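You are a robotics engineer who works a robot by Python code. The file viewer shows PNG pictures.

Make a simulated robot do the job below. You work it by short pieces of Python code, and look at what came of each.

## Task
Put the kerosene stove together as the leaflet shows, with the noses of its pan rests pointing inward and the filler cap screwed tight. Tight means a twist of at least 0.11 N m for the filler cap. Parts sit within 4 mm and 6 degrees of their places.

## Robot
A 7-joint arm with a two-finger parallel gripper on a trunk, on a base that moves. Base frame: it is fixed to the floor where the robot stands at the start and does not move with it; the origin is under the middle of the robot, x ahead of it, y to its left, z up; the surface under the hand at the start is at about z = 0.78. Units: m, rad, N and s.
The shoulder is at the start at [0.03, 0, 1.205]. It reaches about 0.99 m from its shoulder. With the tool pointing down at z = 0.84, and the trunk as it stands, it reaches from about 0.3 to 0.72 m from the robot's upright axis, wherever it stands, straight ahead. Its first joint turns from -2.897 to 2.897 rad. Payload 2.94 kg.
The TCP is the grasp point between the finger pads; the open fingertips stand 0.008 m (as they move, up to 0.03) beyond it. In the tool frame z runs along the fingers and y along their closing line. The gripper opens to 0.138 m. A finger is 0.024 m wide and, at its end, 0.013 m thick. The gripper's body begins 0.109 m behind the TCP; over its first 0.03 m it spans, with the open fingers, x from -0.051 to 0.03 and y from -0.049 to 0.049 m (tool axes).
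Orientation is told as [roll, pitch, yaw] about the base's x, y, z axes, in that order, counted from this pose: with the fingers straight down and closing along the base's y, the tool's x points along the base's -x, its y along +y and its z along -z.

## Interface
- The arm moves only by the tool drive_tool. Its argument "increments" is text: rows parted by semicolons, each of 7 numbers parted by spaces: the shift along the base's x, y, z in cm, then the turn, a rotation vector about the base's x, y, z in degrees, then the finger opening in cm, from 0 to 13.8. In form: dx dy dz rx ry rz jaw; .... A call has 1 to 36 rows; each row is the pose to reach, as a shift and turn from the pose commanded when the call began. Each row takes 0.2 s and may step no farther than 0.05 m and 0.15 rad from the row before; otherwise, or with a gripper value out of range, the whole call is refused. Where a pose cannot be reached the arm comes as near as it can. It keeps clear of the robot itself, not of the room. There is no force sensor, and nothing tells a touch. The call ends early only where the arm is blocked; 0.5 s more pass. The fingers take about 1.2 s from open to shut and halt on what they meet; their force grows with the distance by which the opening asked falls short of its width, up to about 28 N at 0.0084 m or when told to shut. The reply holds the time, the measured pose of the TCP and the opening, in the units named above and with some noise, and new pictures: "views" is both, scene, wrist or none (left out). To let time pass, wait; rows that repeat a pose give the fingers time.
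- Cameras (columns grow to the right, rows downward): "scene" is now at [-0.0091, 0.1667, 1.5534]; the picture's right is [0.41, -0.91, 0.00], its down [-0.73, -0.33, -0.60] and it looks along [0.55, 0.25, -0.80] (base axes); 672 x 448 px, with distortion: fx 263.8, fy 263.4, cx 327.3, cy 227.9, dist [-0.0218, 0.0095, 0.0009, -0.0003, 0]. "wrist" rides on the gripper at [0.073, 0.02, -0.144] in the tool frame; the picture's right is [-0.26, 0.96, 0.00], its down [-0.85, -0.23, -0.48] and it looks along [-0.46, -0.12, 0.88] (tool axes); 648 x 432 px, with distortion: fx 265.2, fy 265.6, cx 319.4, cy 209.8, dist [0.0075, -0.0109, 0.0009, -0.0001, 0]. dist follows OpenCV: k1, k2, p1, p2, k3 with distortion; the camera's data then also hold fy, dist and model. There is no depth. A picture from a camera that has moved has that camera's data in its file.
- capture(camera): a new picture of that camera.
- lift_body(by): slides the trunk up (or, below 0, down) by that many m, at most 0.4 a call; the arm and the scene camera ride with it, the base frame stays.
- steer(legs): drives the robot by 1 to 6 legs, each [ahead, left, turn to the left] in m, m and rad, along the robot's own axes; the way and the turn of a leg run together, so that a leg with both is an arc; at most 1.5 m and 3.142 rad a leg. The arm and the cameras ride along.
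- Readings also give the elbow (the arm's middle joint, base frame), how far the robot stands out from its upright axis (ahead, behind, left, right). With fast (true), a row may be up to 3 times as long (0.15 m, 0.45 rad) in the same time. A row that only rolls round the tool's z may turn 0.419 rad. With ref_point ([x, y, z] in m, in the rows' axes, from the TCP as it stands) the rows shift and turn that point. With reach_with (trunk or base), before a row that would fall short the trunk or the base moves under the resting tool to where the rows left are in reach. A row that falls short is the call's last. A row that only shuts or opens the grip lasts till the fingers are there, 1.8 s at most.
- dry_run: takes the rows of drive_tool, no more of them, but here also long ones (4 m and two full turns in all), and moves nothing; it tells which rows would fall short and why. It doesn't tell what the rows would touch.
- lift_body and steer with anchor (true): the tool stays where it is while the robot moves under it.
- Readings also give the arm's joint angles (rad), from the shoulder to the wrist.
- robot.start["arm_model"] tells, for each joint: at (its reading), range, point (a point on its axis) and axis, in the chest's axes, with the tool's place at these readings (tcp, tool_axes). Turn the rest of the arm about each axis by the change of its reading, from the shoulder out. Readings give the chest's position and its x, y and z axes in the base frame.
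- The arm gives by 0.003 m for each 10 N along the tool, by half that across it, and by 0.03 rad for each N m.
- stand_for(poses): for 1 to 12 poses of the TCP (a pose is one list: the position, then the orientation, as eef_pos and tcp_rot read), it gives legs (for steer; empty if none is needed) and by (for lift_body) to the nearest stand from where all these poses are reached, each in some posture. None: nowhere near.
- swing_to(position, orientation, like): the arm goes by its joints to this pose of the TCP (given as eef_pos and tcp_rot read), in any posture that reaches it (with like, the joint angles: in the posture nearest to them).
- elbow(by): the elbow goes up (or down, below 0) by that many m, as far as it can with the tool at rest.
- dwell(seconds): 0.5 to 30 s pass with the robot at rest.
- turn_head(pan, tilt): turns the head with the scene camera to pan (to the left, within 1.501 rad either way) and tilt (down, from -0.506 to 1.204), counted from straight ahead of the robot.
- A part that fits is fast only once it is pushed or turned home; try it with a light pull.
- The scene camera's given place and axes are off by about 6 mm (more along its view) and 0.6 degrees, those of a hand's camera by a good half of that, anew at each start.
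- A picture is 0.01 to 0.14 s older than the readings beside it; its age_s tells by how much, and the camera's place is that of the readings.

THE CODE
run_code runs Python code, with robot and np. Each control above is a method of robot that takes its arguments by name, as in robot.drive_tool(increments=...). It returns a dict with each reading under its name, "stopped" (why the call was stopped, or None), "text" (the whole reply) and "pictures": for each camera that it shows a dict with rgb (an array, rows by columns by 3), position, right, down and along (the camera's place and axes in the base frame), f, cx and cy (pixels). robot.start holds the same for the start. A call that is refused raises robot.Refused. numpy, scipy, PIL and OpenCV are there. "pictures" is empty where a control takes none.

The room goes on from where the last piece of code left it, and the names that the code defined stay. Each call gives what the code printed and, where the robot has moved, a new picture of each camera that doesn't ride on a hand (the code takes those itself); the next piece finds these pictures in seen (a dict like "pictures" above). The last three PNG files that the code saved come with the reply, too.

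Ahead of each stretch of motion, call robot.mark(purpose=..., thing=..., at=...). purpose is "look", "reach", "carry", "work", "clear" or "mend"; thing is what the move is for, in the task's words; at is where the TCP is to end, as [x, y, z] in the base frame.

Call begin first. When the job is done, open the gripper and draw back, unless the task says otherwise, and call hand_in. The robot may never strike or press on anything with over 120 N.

Request:
begin()

```text
The code runs in /workdir/runs/start0.
t: 0.0
eef_pos: [0.396, 0.2416, 1.0914]
tcp_rot: [0.001, 0.0, -0.001]
gripper_width: 0.138
joint angles: [-0.12, 0.326, 0.548, 1.908, -0.206, 0.962, 0.764]
elbow: [0.1691, 0.0325, 1.5359]
trunk travel left (down, up): [-0.425, 0.029]
robot x, y, heading: [0.003, -0.0022, 0.0]
stands out: [0.448, 0.283, 0.335, 0.283]
chest position: [-0.0001, 0.0002, 1.2043]
chest axes: [[1.0, 0.0, 0.0], [0.0, 1.0, 0.0], [0.0, 0.0, 1.0]]
head pan, tilt: [0.421, 0.925]
at 0 s; pictures: scene
```

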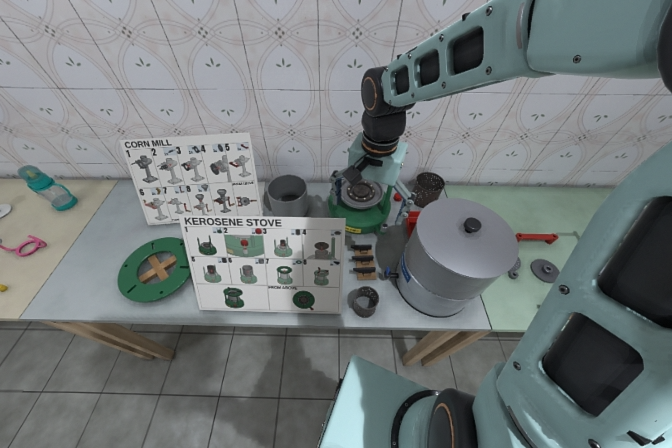

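```python
import cv2, numpy as np
from PIL import Image
print(robot.start.keys())
print(robot.start['text'])
print(robot.start['arm_model'])
s=robot.capture(camera='scene'); w=robot.capture(camera='wrist')
print(s.keys()); 
S0=s['pictures']['scene']; W0=w['pictures']['wrist']
print({k:v for k,v in S0.items() if k!='rgb'}); print({k:v for k,v in W0.items() if k!='rgb'})
def crop(p,box,sc,name):
    im=p['rgb'] if isinstance(p,dict) else p
    x0,y0,x1,y1=box
    c=cv2.resize(np.ascontiguousarray(im[y0:y1,x0:x1]),None,fx=sc,fy=sc,interpolation=cv2.INTER_CUBIC)
    Image.fromarray(c).save(name)
crop(S0,(170,205,360,325),7,'a.png')
crop(W0,(0,0,648,432),2,'b.png')
crop(S0,(250,140,530,330),5,'c.png')
```

```text
dict_keys(['stopped', 'text', 't', 'eef_pos', 'tcp_rot', 'gripper_width', 'joint angles', 'elbow', 'trunk travel left (down, up)', 'robot x, y, heading', 'stands out', 'chest position', 'chest axes', 'head pan, tilt', 'pictures', 'arm_model'])
t: 0.0
eef_pos: [0.396, 0.2416, 1.0914]
tcp_rot: [0.001, 0.0, -0.001]
gripper_width: 0.138
joint angles: [-0.12, 0.326, 0.548, 1.908, -0.206, 0.962, 0.764]
elbow: [0.1691, 0.0325, 1.5359]
trunk travel left (down, up): [-0.425, 0.029]
robot x, y, heading: [0.003, -0.0022, 0.0]
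stands out: [0.448, 0.283, 0.335, 0.283]
chest position: [-0.0001, 0.0002, 1.2043]
chest axes: [[1.0, 0.0, 0.0], [0.0, 1.0, 0.0], [0.0, 0.0, 1.0]]
head pan, tilt: [0.421, 0.925]
{'at': [-0.12043, 0.3269, 0.54838, 1.90817, -0.20577, 0.9615, 0.76411], 'range': [[-2.86234, 2.86234], [-1.46608, 2.05949], [-2.56563, 2.56563], [0.03491, 2.56563], [-2.86234, 2.86234], [-2.00713, 2.00713], [-3.00197, 3.00197]], 'point': [[0.03, 0.0, -0.14], [0.03, 0.0, 0.0], [0.0644, 0.0042, 0.1023], [0.1701, 0.0349, 0.3316], [0.2551, 0.1067, 0.2949], [0.3961, 0.2417, 0.1588], [0.3961, 0.2417, 0.0888]], 'axis': [[0.0, 0.0, -1.0], [-0.1202, 0.9927, 0.0], [0.3188, 0.0386, 0.947], [-0.5928, 0.7878, 0.1674], [0.5923, 0.5673, -0.5721], [-0.6917, 0.7222, -0.0001], [0.0003, 0.0001, -1.0]], 'slides': [False, False, False, False, False, False, False], 'tcp': [0.3961, 0.2417, -0.1132], 'tool_axes': [[-1.0, 0.0002, -0.0003], [0.0002, 1.0, 0.0001], [0.0003, 0.0001, -1.0]]}
dict_keys(['stopped', 'text', 'taken', 'pictures'])
{'position': array([-0.0091,  0.1667,  1.5534]), 'right': array([ 0.4079, -0.913 ,  0.    ]), 'down': array([-0.7287, -0.3256, -0.6025]), 'along': array([ 0.5501,  0.2458, -0.7981]), 'f': 263.8, 'cx': 327.3, 'cy': 227.9, 'fy': 263.4, 'dist': array([-0.0218,  0.0095,  0.0009, -0.0003,  0.    ]), 'model': 'radial', 'age_s': 0.1}
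{'position': array([0.3252, 0.2624, 1.2347]), 'right': array([ 0.2618,  0.9651, -0.0012]), 'down': array([ 0.8495, -0.2299,  0.475 ]), 'along': array([ 0.4581, -0.1254, -0.88  ]), 'f': 265.2, 'cx': 319.4, 'cy': 209.8, 'fy': 265.6, 'dist': array([ 0.0075, -0.0109,  0.0009, -0.0001,  0.    ]), 'model': 'radial', 'age_s': 0.097}
at 0 s; pictures: a.png, b.png, c.png
```

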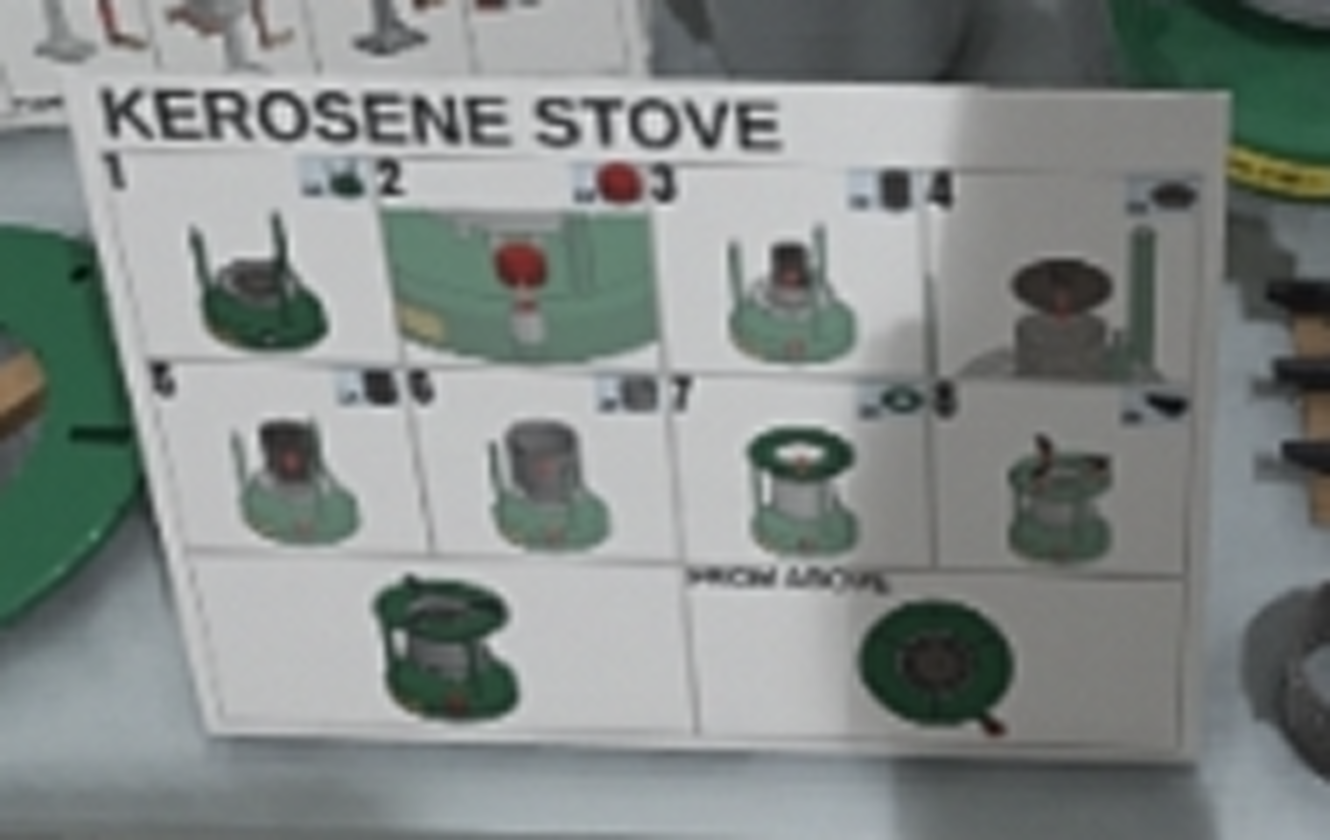

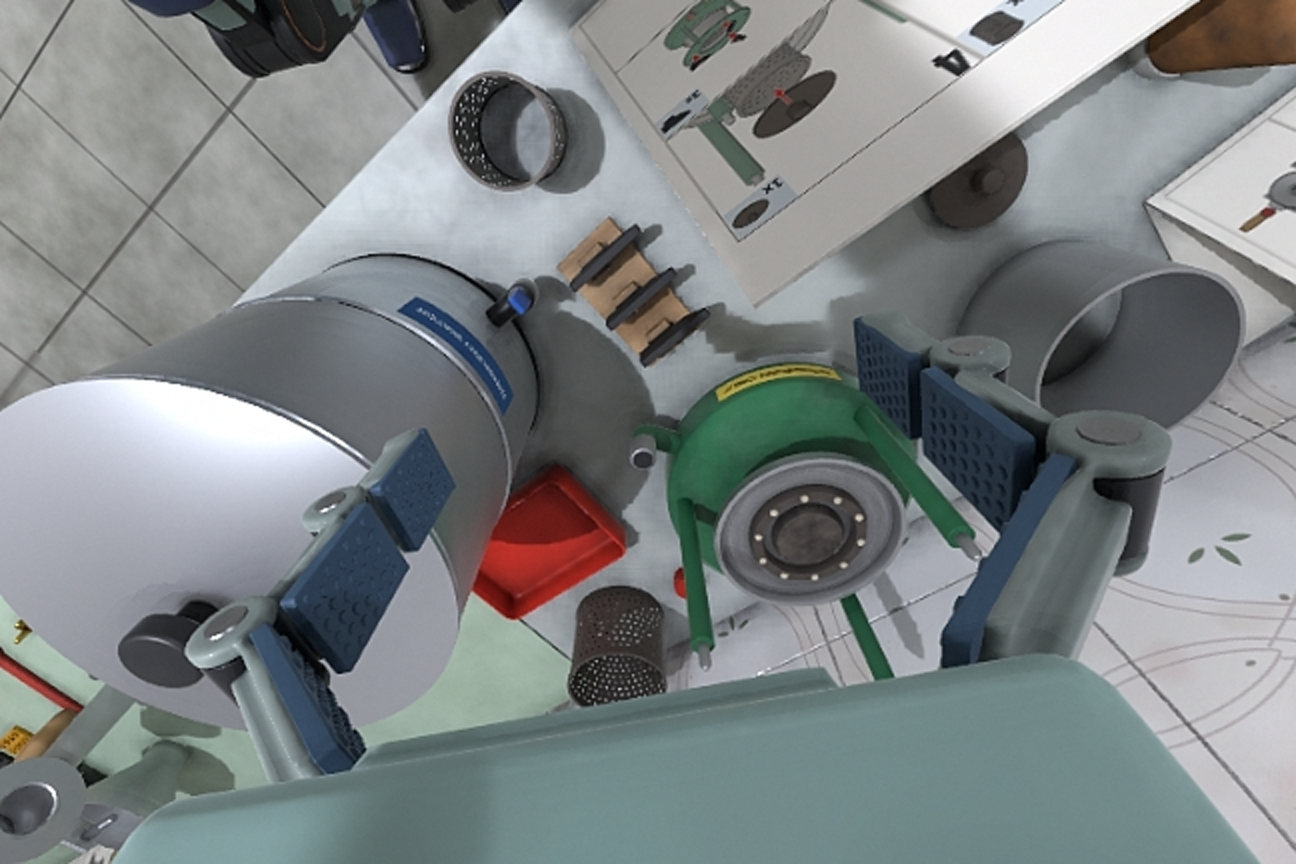

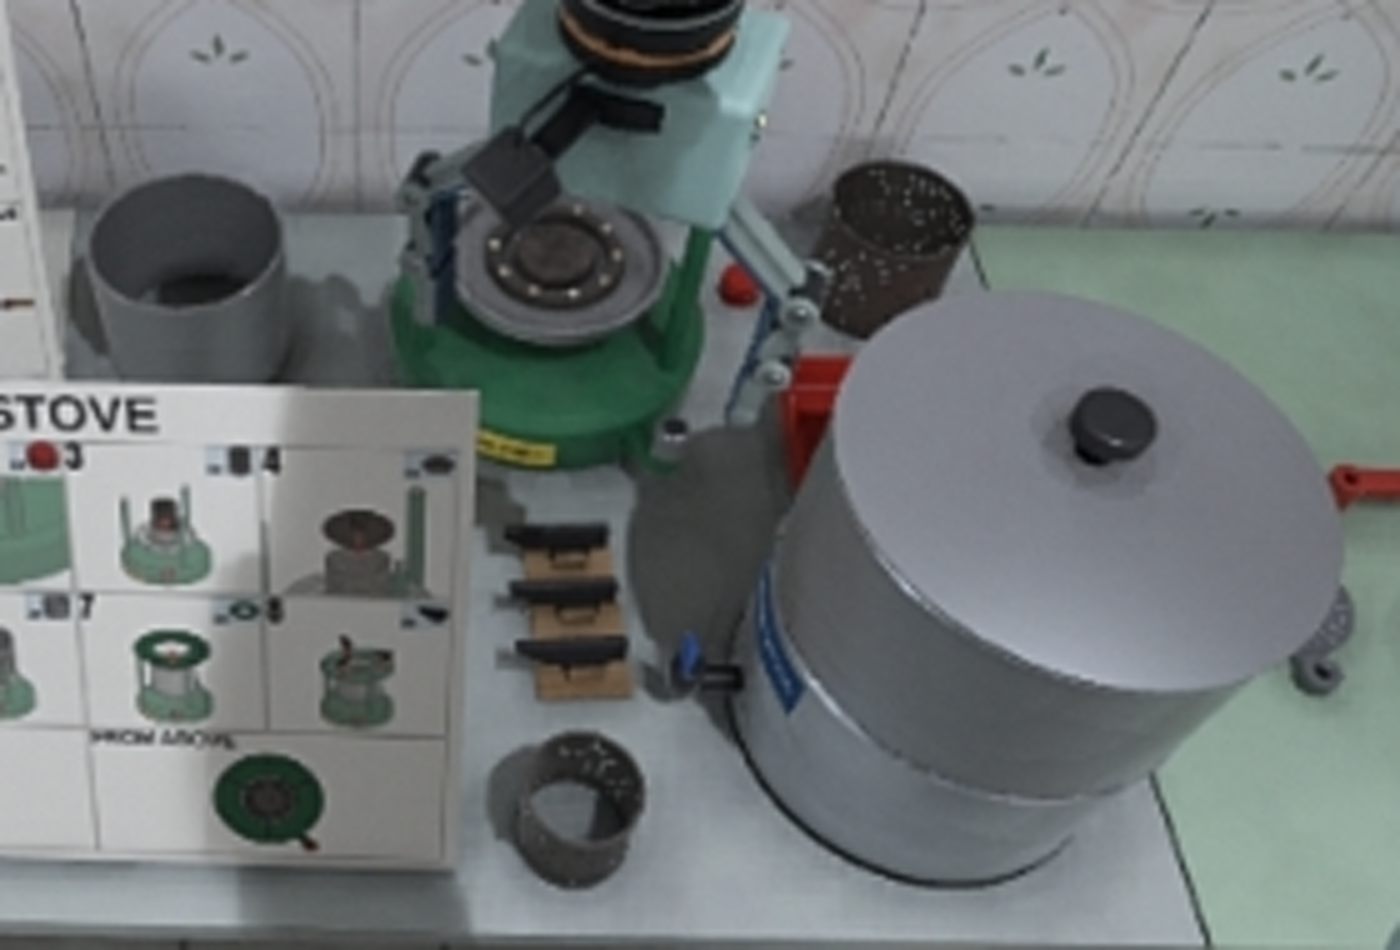

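```python
from scipy.spatial.transform import Rotation as Rot
from scipy.optimize import least_squares
def cap(cam,n=6):
    ps=[robot.capture(camera=cam)['pictures'][cam] for i in range(n)]
    p=dict(ps[-1]); p['rgb']=np.mean([q['rgb'].astype(float) for q in ps],0).round().astype(np.uint8)
    for k in ['position','right','down','along']:
        p[k]=np.mean([q[k] for q in ps],0)
    return p
def KD(p): return np.array([[p['f'],0,p['cx']],[0,p['fy'],p['cy']],[0,0,1.]]),np.array(p['dist'],float)
def RC(p):
    R=np.array([p['right'],p['down'],p['along']],float); u,_,v=np.linalg.svd(R); return u@v
def ray(p,uv):
    K,D=KD(p); n=cv2.undistortPoints(np.array(uv,float).reshape(-1,1,2),K,D).reshape(-1,2)
    d=np.c_[n,np.ones(len(n))]@RC(p); d/=np.linalg.norm(d,axis=1)[:,None]
    return d[0] if np.ndim(uv)==1 else d
def onz(p,uv,z):
    d=ray(p,uv); o=np.array(p['position']); t=(z-o[2])/d[...,2]
    return o+d*np.asarray(t)[...,None]
def proj(p,X):
    X=np.asarray(X,float); K,D=KD(p); c=(X.reshape(-1,3)-p['position'])@RC(p).T
    uv=cv2.projectPoints(c,np.zeros(3),np.zeros(3),K,D)[0].reshape(-1,2)
    return uv[0] if X.ndim==1 else uv
def tri(obs):
    A=np.zeros((3,3));b=np.zeros(3)
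    for p,uv in obs:
        d=ray(p,uv);M=np.eye(3)-np.outer(d,d);A+=M;b+=M@p['position']
    X=np.linalg.solve(A,b)
    return X,[np.round(proj(p,X)-np.array(uv),1) for p,uv in obs]
def zoom(p,box,sc,name,pts=None,grid=10,gamma=1.0,curves=None):
    im=p['rgb']; x0,y0,x1,y1=box
    c=cv2.resize(np.ascontiguousarray(im[y0:y1,x0:x1]),None,fx=sc,fy=sc,interpolation=cv2.INTER_CUBIC)
    if gamma!=1: c=(255*(c/255.)**gamma).astype(np.uint8)
    c=np.ascontiguousarray(c)
    f=lambda u,v:(int(round((u-x0+.5)*sc-.5)),int(round((v-y0+.5)*sc-.5)))
    if grid:
        for u in range((x0//grid+1)*grid,x1,grid):
            x,_=f(u,0); cv2.line(c,(x,0),(x,8),(255,255,0),1); cv2.putText(c,str(u),(x-12,20),0,.4,(255,255,0),1)
        for v in range((y0//grid+1)*grid,y1,grid):
            _,y=f(0,v); cv2.line(c,(0,y),(8,y),(255,255,0),1); cv2.putText(c,str(v),(10,y+4),0,.4,(255,255,0),1)
    if pts is not None:
        for u,v in pts: cv2.drawMarker(c,f(u,v),(255,0,255),cv2.MARKER_CROSS,9,1)
    if curves is not None:
        for cu in curves:
            for u,v in cu: cv2.circle(c,f(u,v),1,(255,255,0),-1)
    Image.fromarray(c).save(name)
S0=cap('scene',12);W0=cap('wrist',12)
zoom(S0,(175,210,270,320),10,'a.png',grid=0)
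zoom(S0,(255,210,350,320),10,'b.png',grid=0)
zoom(S0,(100,210,220,320),9,'c.png')
```

```text
at 0 s; pictures: a.png, b.png, c.png
```

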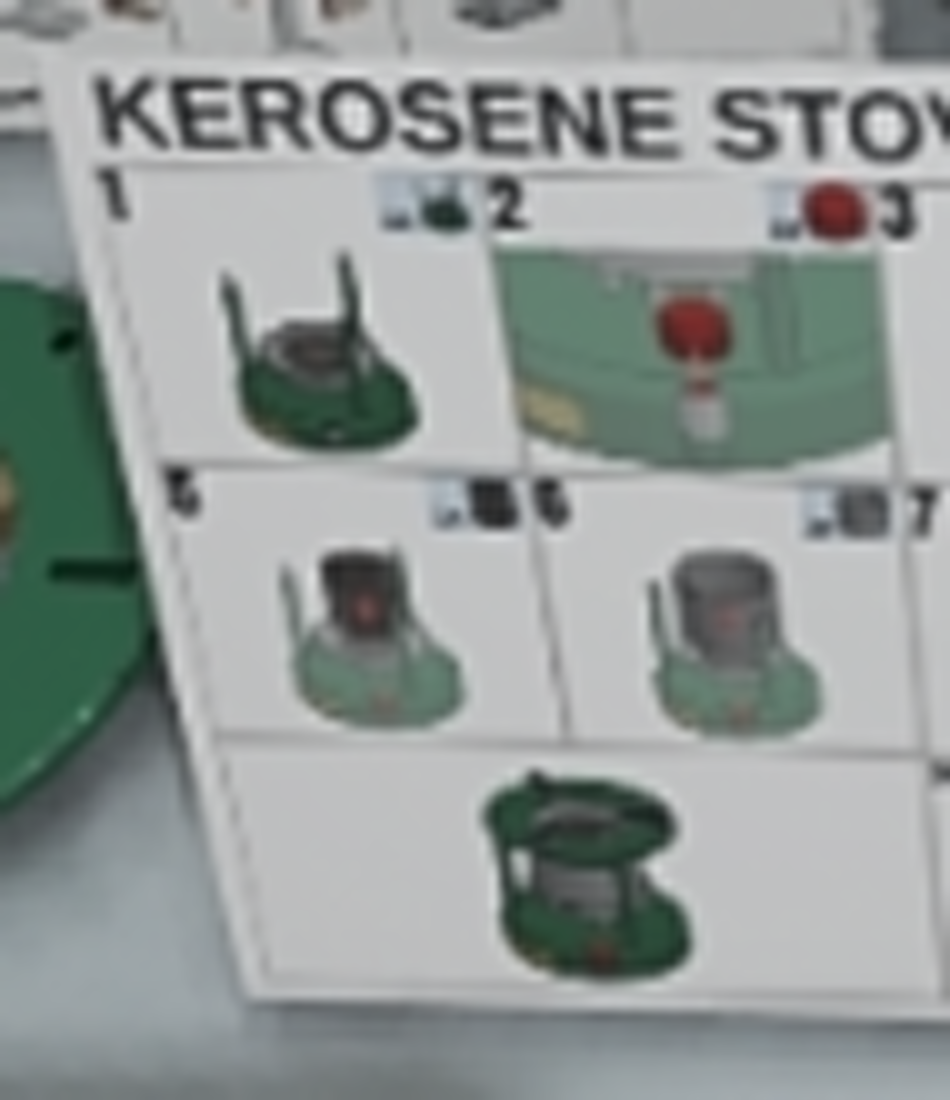

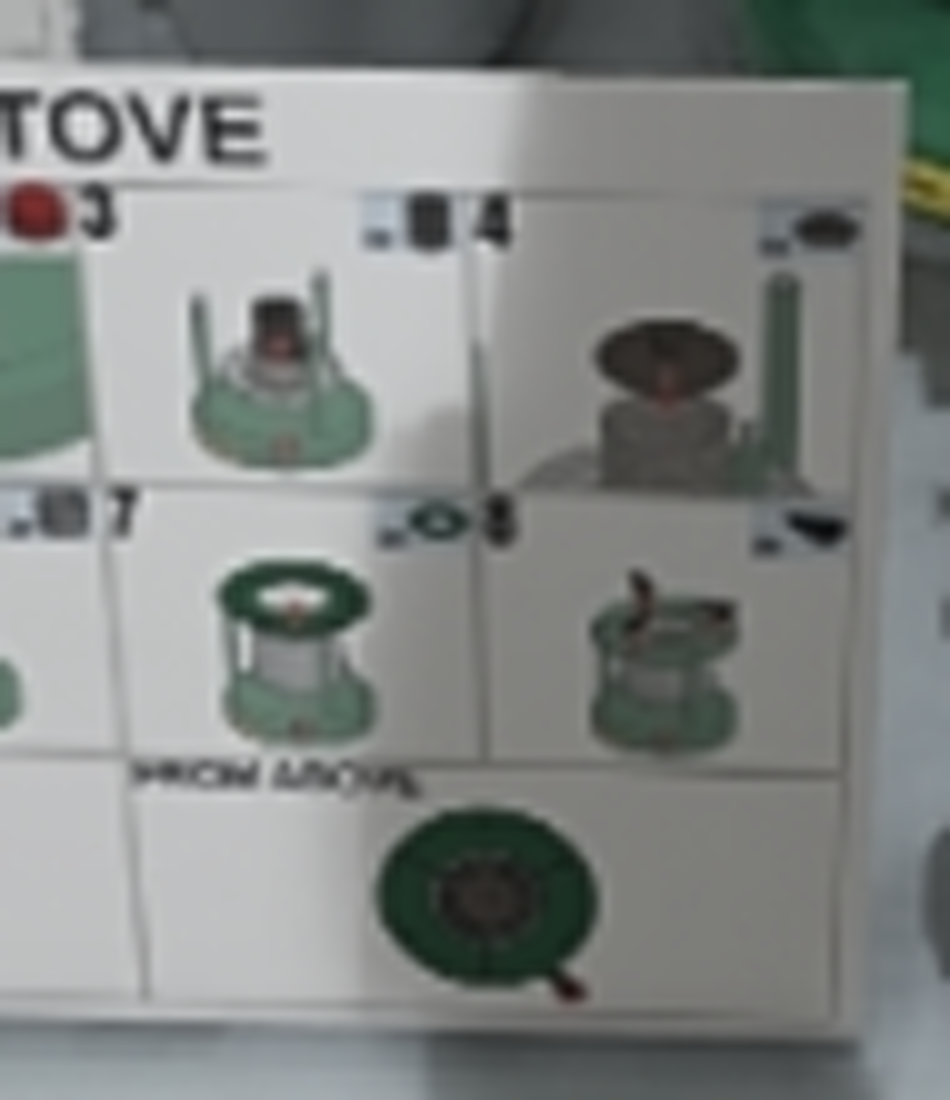

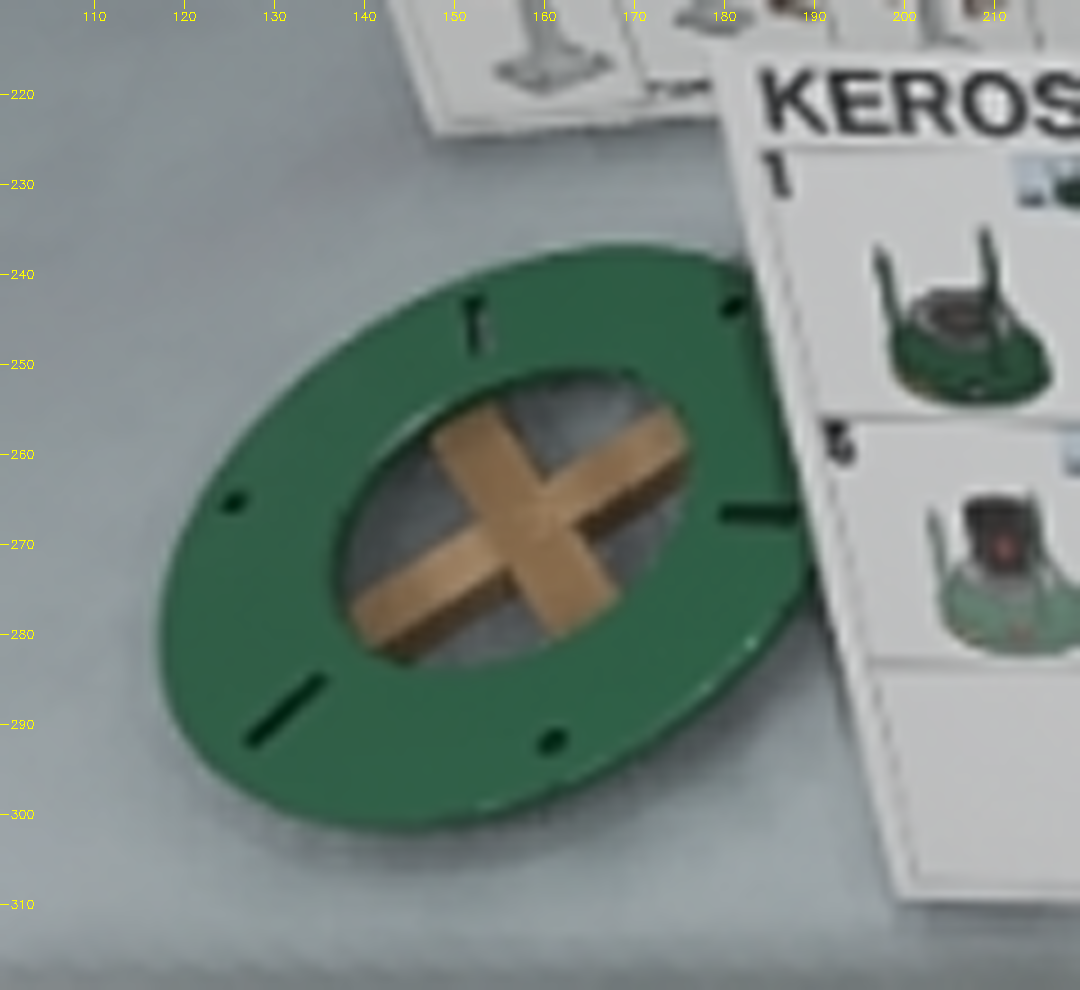

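```python
zoom(S0,(320,160,450,260),9,'a.png')
zoom(W0,(270,170,510,360),5,'b.png',grid=20)
zoom(W0,(210,20,390,200),6,'c.png',grid=20)
```

```text
at 0 s; pictures: a.png, b.png, c.png
```

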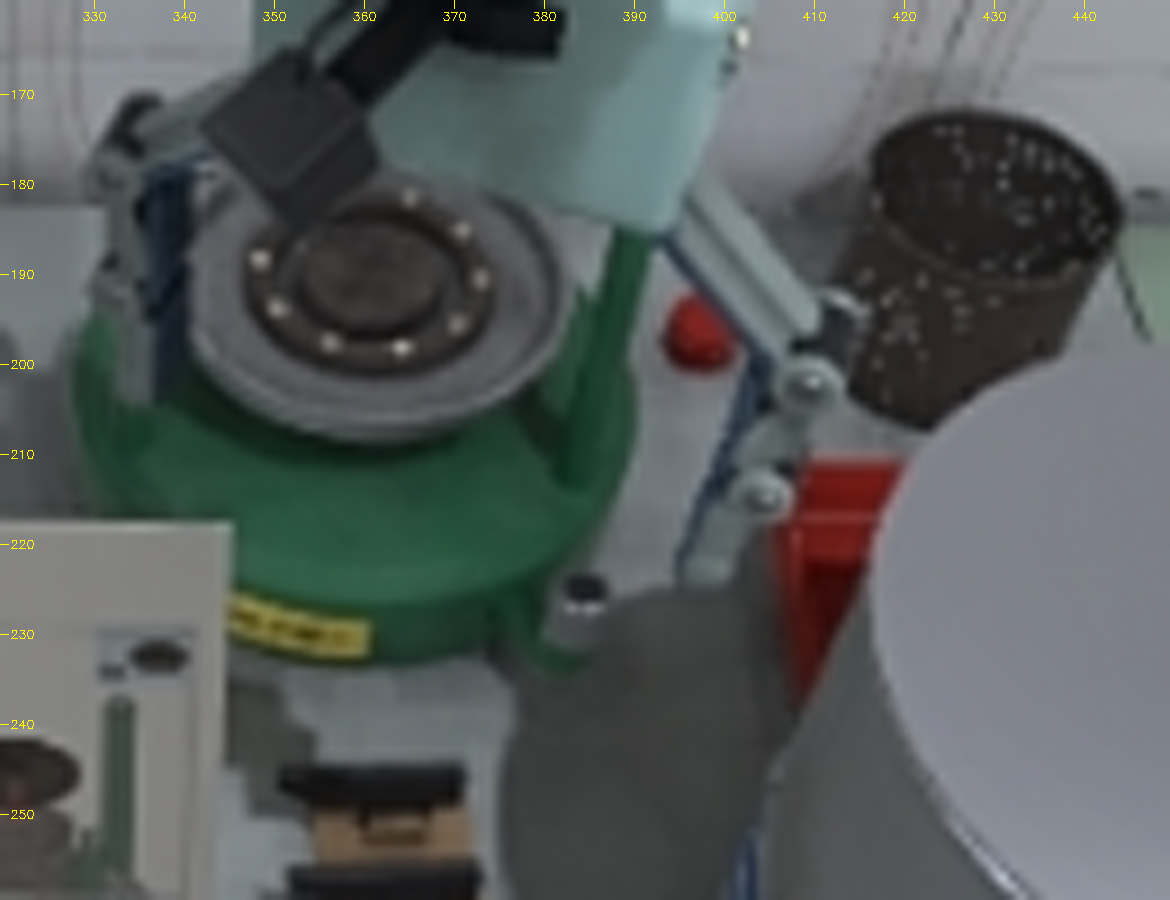

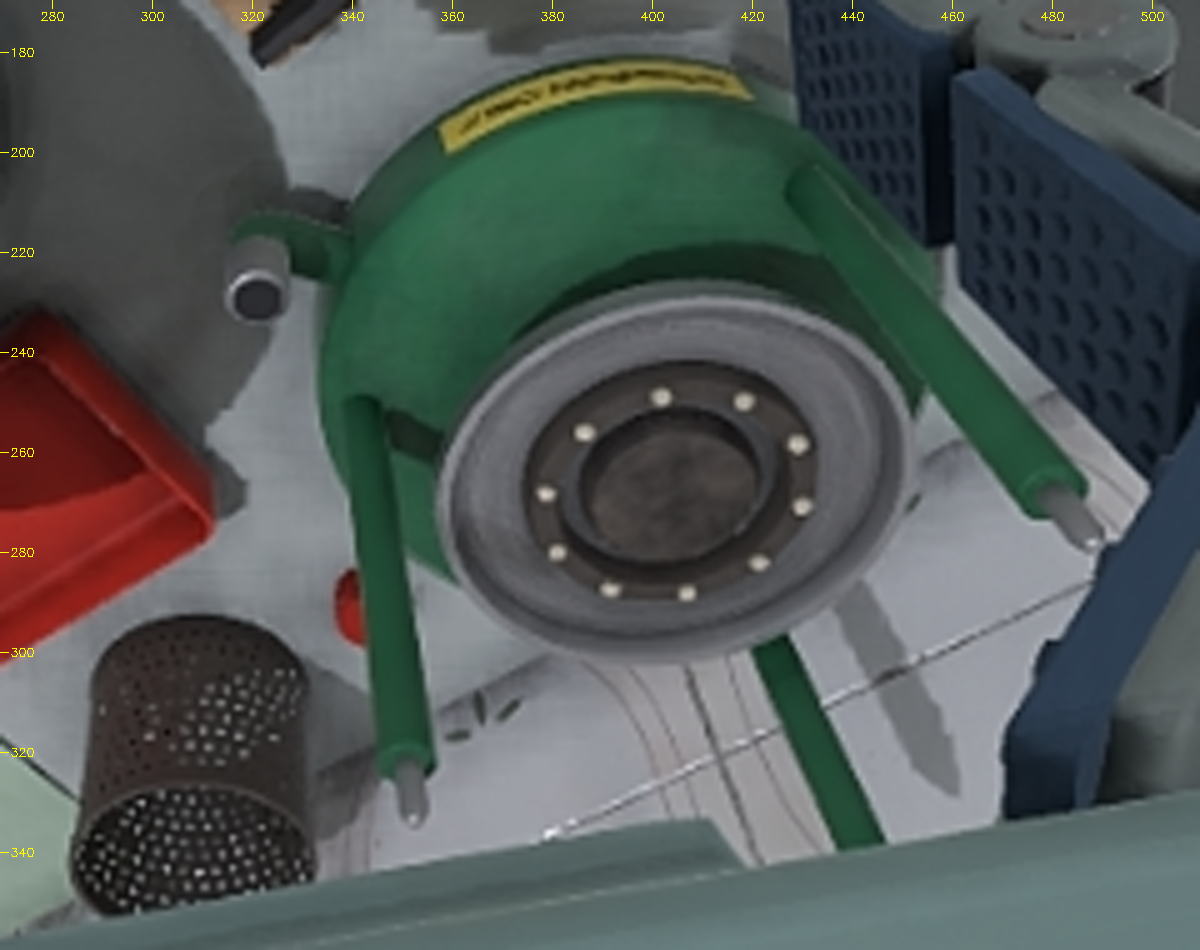

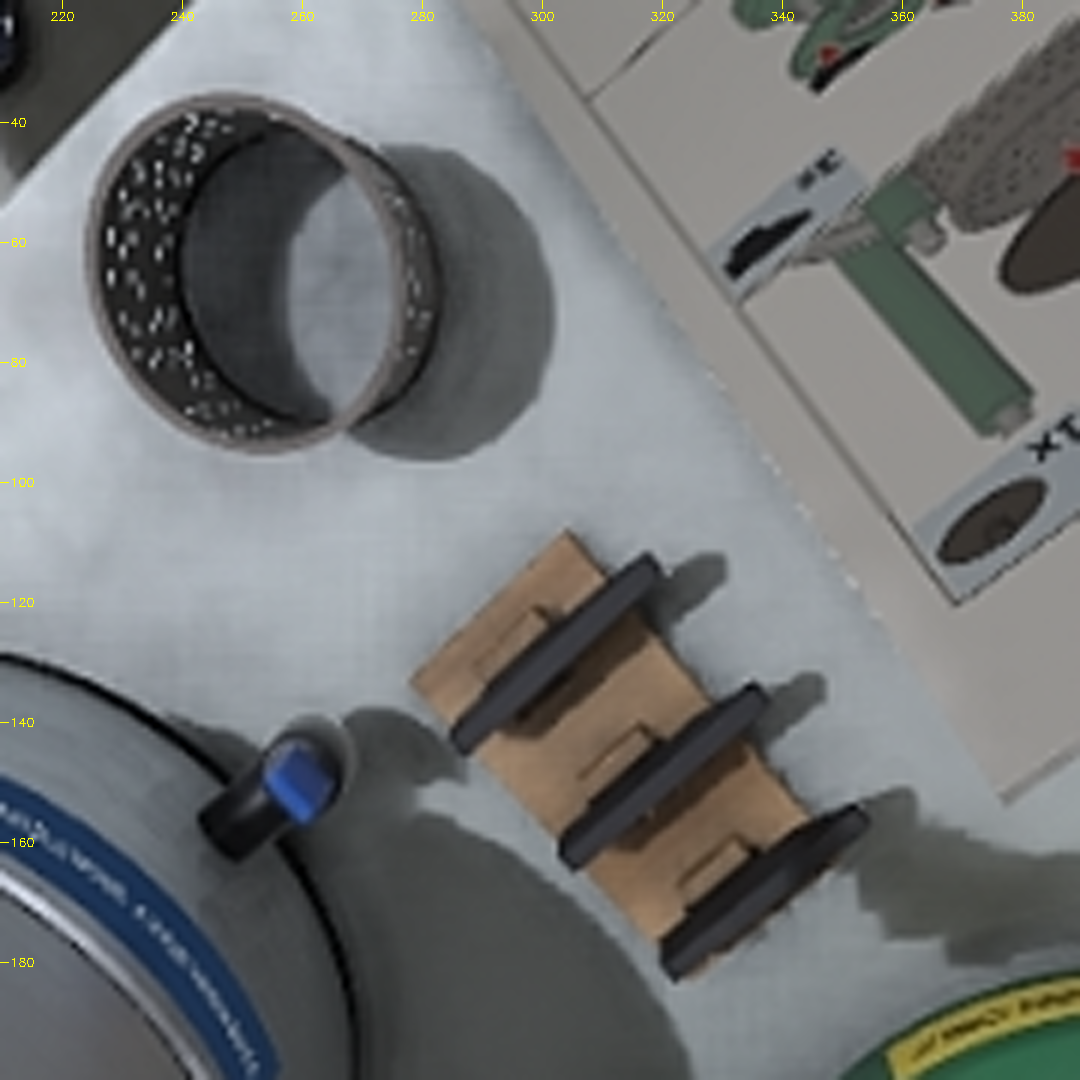

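```python
def Z(box,sc): return lambda X,Y:(box[0]+(X+.5)/sc-.5,box[1]+(Y+.5)/sc-.5)
a=Z((320,160),9);b=Z((270,170),5);c=Z((210,20),6)
print('neck',tri([(S0,a(585,589)),(W0,b(257,297))]))
sw=[(260,260),(277,308),(329,343),(402,347),(458,324),(481,278),(462,230),(411,197)]
ww=[(798,443),(744,402),(661,397),(585,432),(546,493),(557,552),(610,589),(687,593),(759,563),(802,507)]
for k in range(-1,3):
    print(k,[ (np.round(tri([(S0,a(*sw[i])),(W0,b(*ww[(i+k)%10]))])[0],4),tri([(S0,a(*sw[i])),(W0,b(*ww[(i+k)%10]))])[1]) for i in (0,3,6)])
print('label',tri([(S0,a(370,621)),(W0,b(447,155))]),tri([(S0,a(368,657)),(W0,b(440,122))]))
print('cap',tri([(S0,a(700,326)),(W0,b(362,610))]))
def topmap(p,z,xr,yr,res,name,pts=None):
    xs=np.arange(xr[1],xr[0],-res); ys=np.arange(yr[1],yr[0],-res)
    X,Y=np.meshgrid(xs,ys,indexing='ij'); P=np.c_[X.ravel(),Y.ravel(),np.full(X.size,z)]
    K,D=KD(p); cc=(P-p['position'])@RC(p).T
    x=cc[:,0]/cc[:,2];y=cc[:,1]/cc[:,2];r2=x*x+y*y;k=1+D[0]*r2+D[1]*r2*r2
    xd=x*k+2*D[2]*x*y+D[3]*(r2+2*x*x); yd=y*k+D[2]*(r2+2*y*y)+2*D[3]*x*y
    u=K[0,0]*xd+K[0,2];v=K[1,1]*yd+K[1,2];bad=(cc[:,2]<0.01)|(r2>3.5);u[bad]=-9
    im=cv2.remap(p['rgb'],u.reshape(X.shape).astype(np.float32),v.reshape(X.shape).astype(np.float32),cv2.INTER_CUBIC)
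    st=0.1 if xr[1]-xr[0]>0.4 else (0.02 if xr[1]-xr[0]>0.11 else 0.01)
    for g in np.arange(np.ceil(xr[0]/st)*st,xr[1],st):
        r=int(round((xr[1]-g)/res)); cv2.line(im,(0,r),(12,r),(255,255,0),1); cv2.putText(im,'%.2f'%g,(14,r+4),0,.4,(255,255,0),1)
    for g in np.arange(np.ceil(yr[0]/st)*st,yr[1],st):
        r=int(round((yr[1]-g)/res)); cv2.line(im,(r,0),(r,12),(255,255,0),1); cv2.putText(im,'%.2f'%g,(r-14,24),0,.4,(255,255,0),1)
    if pts is not None:
        for q in pts: cv2.drawMarker(im,(int(round((yr[1]-q[1])/res)),int(round((xr[1]-q[0])/res))),(255,0,255),cv2.MARKER_CROSS,9,1)
    Image.fromarray(im).save(name); return im
topmap(S0,0.78,(-0.1,0.9),(-0.3,1.1),0.001,'a.png');topmap(W0,0.78,(-0.1,0.9),(-0.3,1.1),0.001,'b.png');
```

```text
neck (array([0.53582917, 0.20825949, 0.88945186]), [array([ 0.6, -0.4]), array([ 0.6, -1.3])])
-1 [(array([-0.1501,  0.1222,  1.7066]), [array([0. , 8.3]), array([1.7, 2.6])]), (array([0.5862, 0.3089, 0.9202]), [array([-2.6, -0.1]), array([-5.2,  2.8])]), (array([0.4945, 0.2696, 1.0687]), [array([-1. ,  1.4]), array([-0.2,  5.4])])]
0 [(array([0.5821, 0.3504, 0.9501]), [array([1.6, 0.2]), array([ 3.7, -1.5])]), (array([0.5511, 0.2906, 0.9634]), [array([ 0.7, -0.5]), array([ 0.7, -1.8])]), (array([0.583 , 0.2856, 0.9895]), [array([-0.1,  0.2]), array([0.1, 0.5])])]
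1 [(array([0.4163, 0.2958, 1.1224]), [array([ 2.9, -0.4]), array([10.6, -8.2])]), (array([0.4814, 0.2734, 1.0482]), [array([ 1.8, -3.2]), array([ -0.8, -11.2])]), (array([0.9503, 0.36  , 0.6466]), [array([-0. , -0.9]), array([-0.9, -1.3])])]
2 [(array([0.3527, 0.275 , 1.1918]), [array([ 3.8, -2. ]), array([ 23.4, -38.8])]), (array([0.433 , 0.266 , 1.1056]), [array([ 0.9, -5.8]), array([ -9.5, -22.1])]), (array([-0.6024,  0.0477,  2.1174]), [array([ 0., -0.]), array([-0., -0.])])]
label (array([0.52638952, 0.27788101, 0.84370176]), [array([ 1.3, -0.3]), array([ 2., -2.])]) (array([0.52701319, 0.27768444, 0.8193075 ]), [array([ 0.9, -0.2]), array([ 1.4, -1.3])])
cap (array([0.68865457, 0.20660431, 0.87619418]), [array([-0.1,  0.2]), array([0.1, 0.5])])
at 0 s; pictures: a.png, b.png
```

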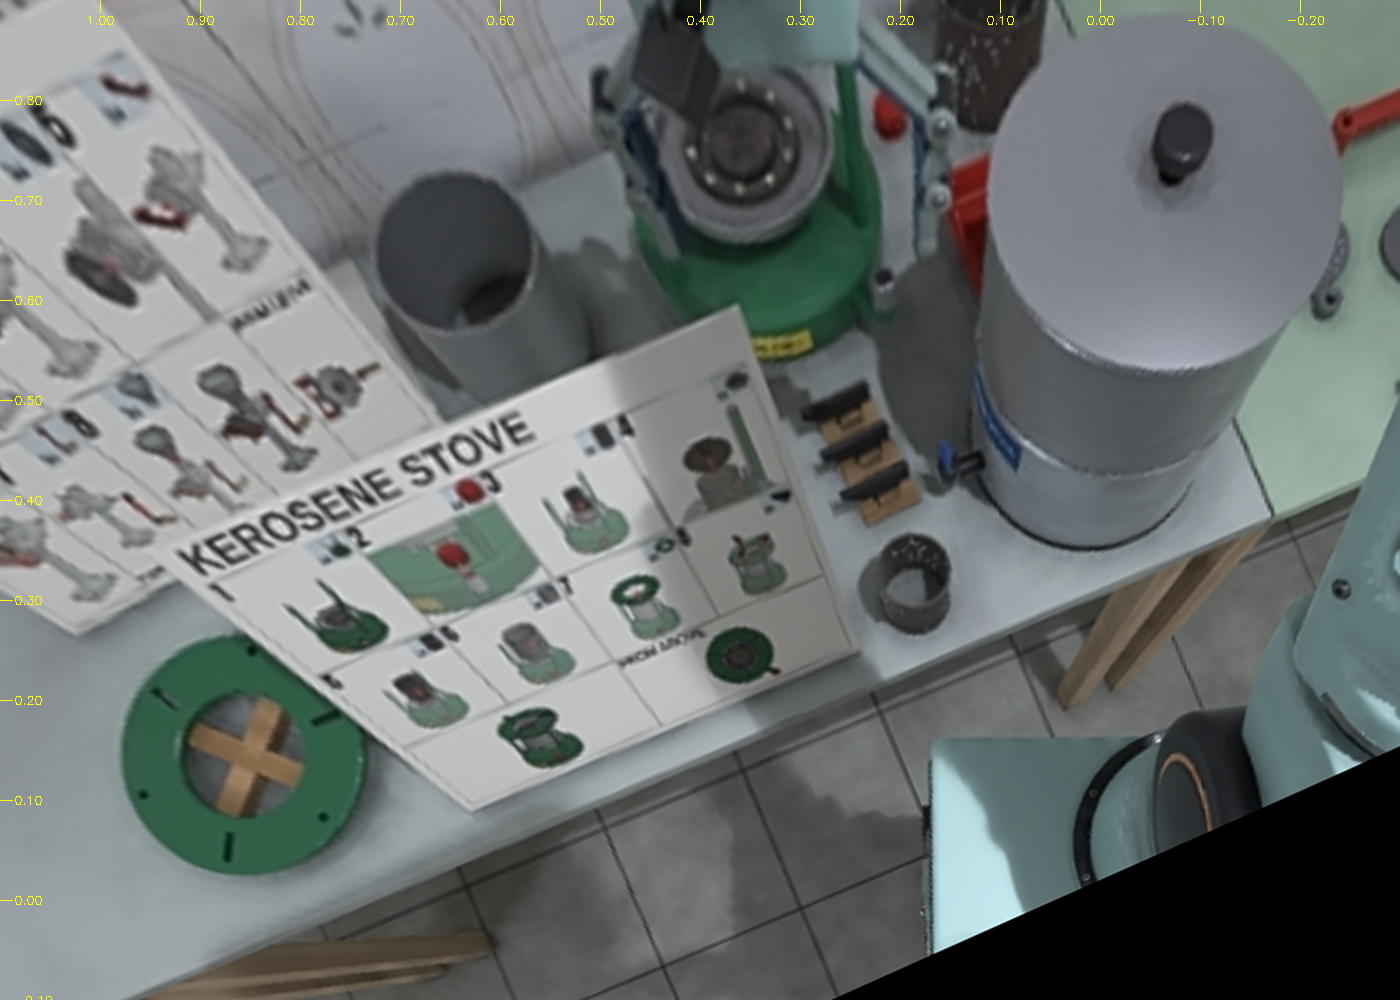

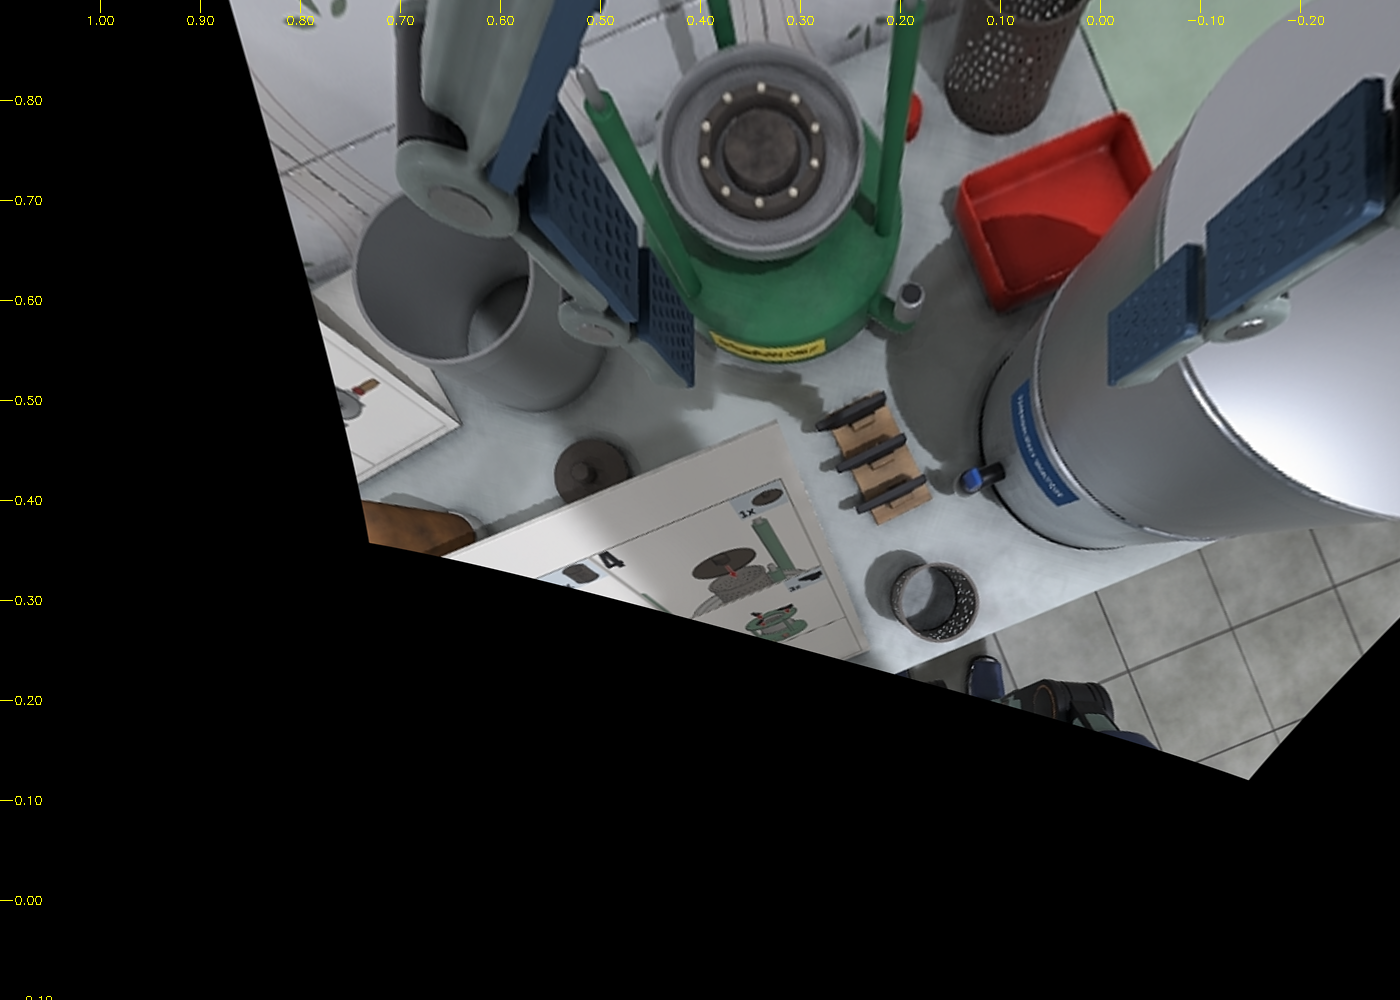

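```python
zoom(S0,(340,190,540,330),6,'a.png',grid=20)
zoom(W0,(0,110,290,380),4,'b.png',grid=20)
zoom(W0,(420,0,648,240),5,'c.png',grid=20,gamma=0.8)
```

```text
at 0 s; pictures: a.png, b.png, c.png
```

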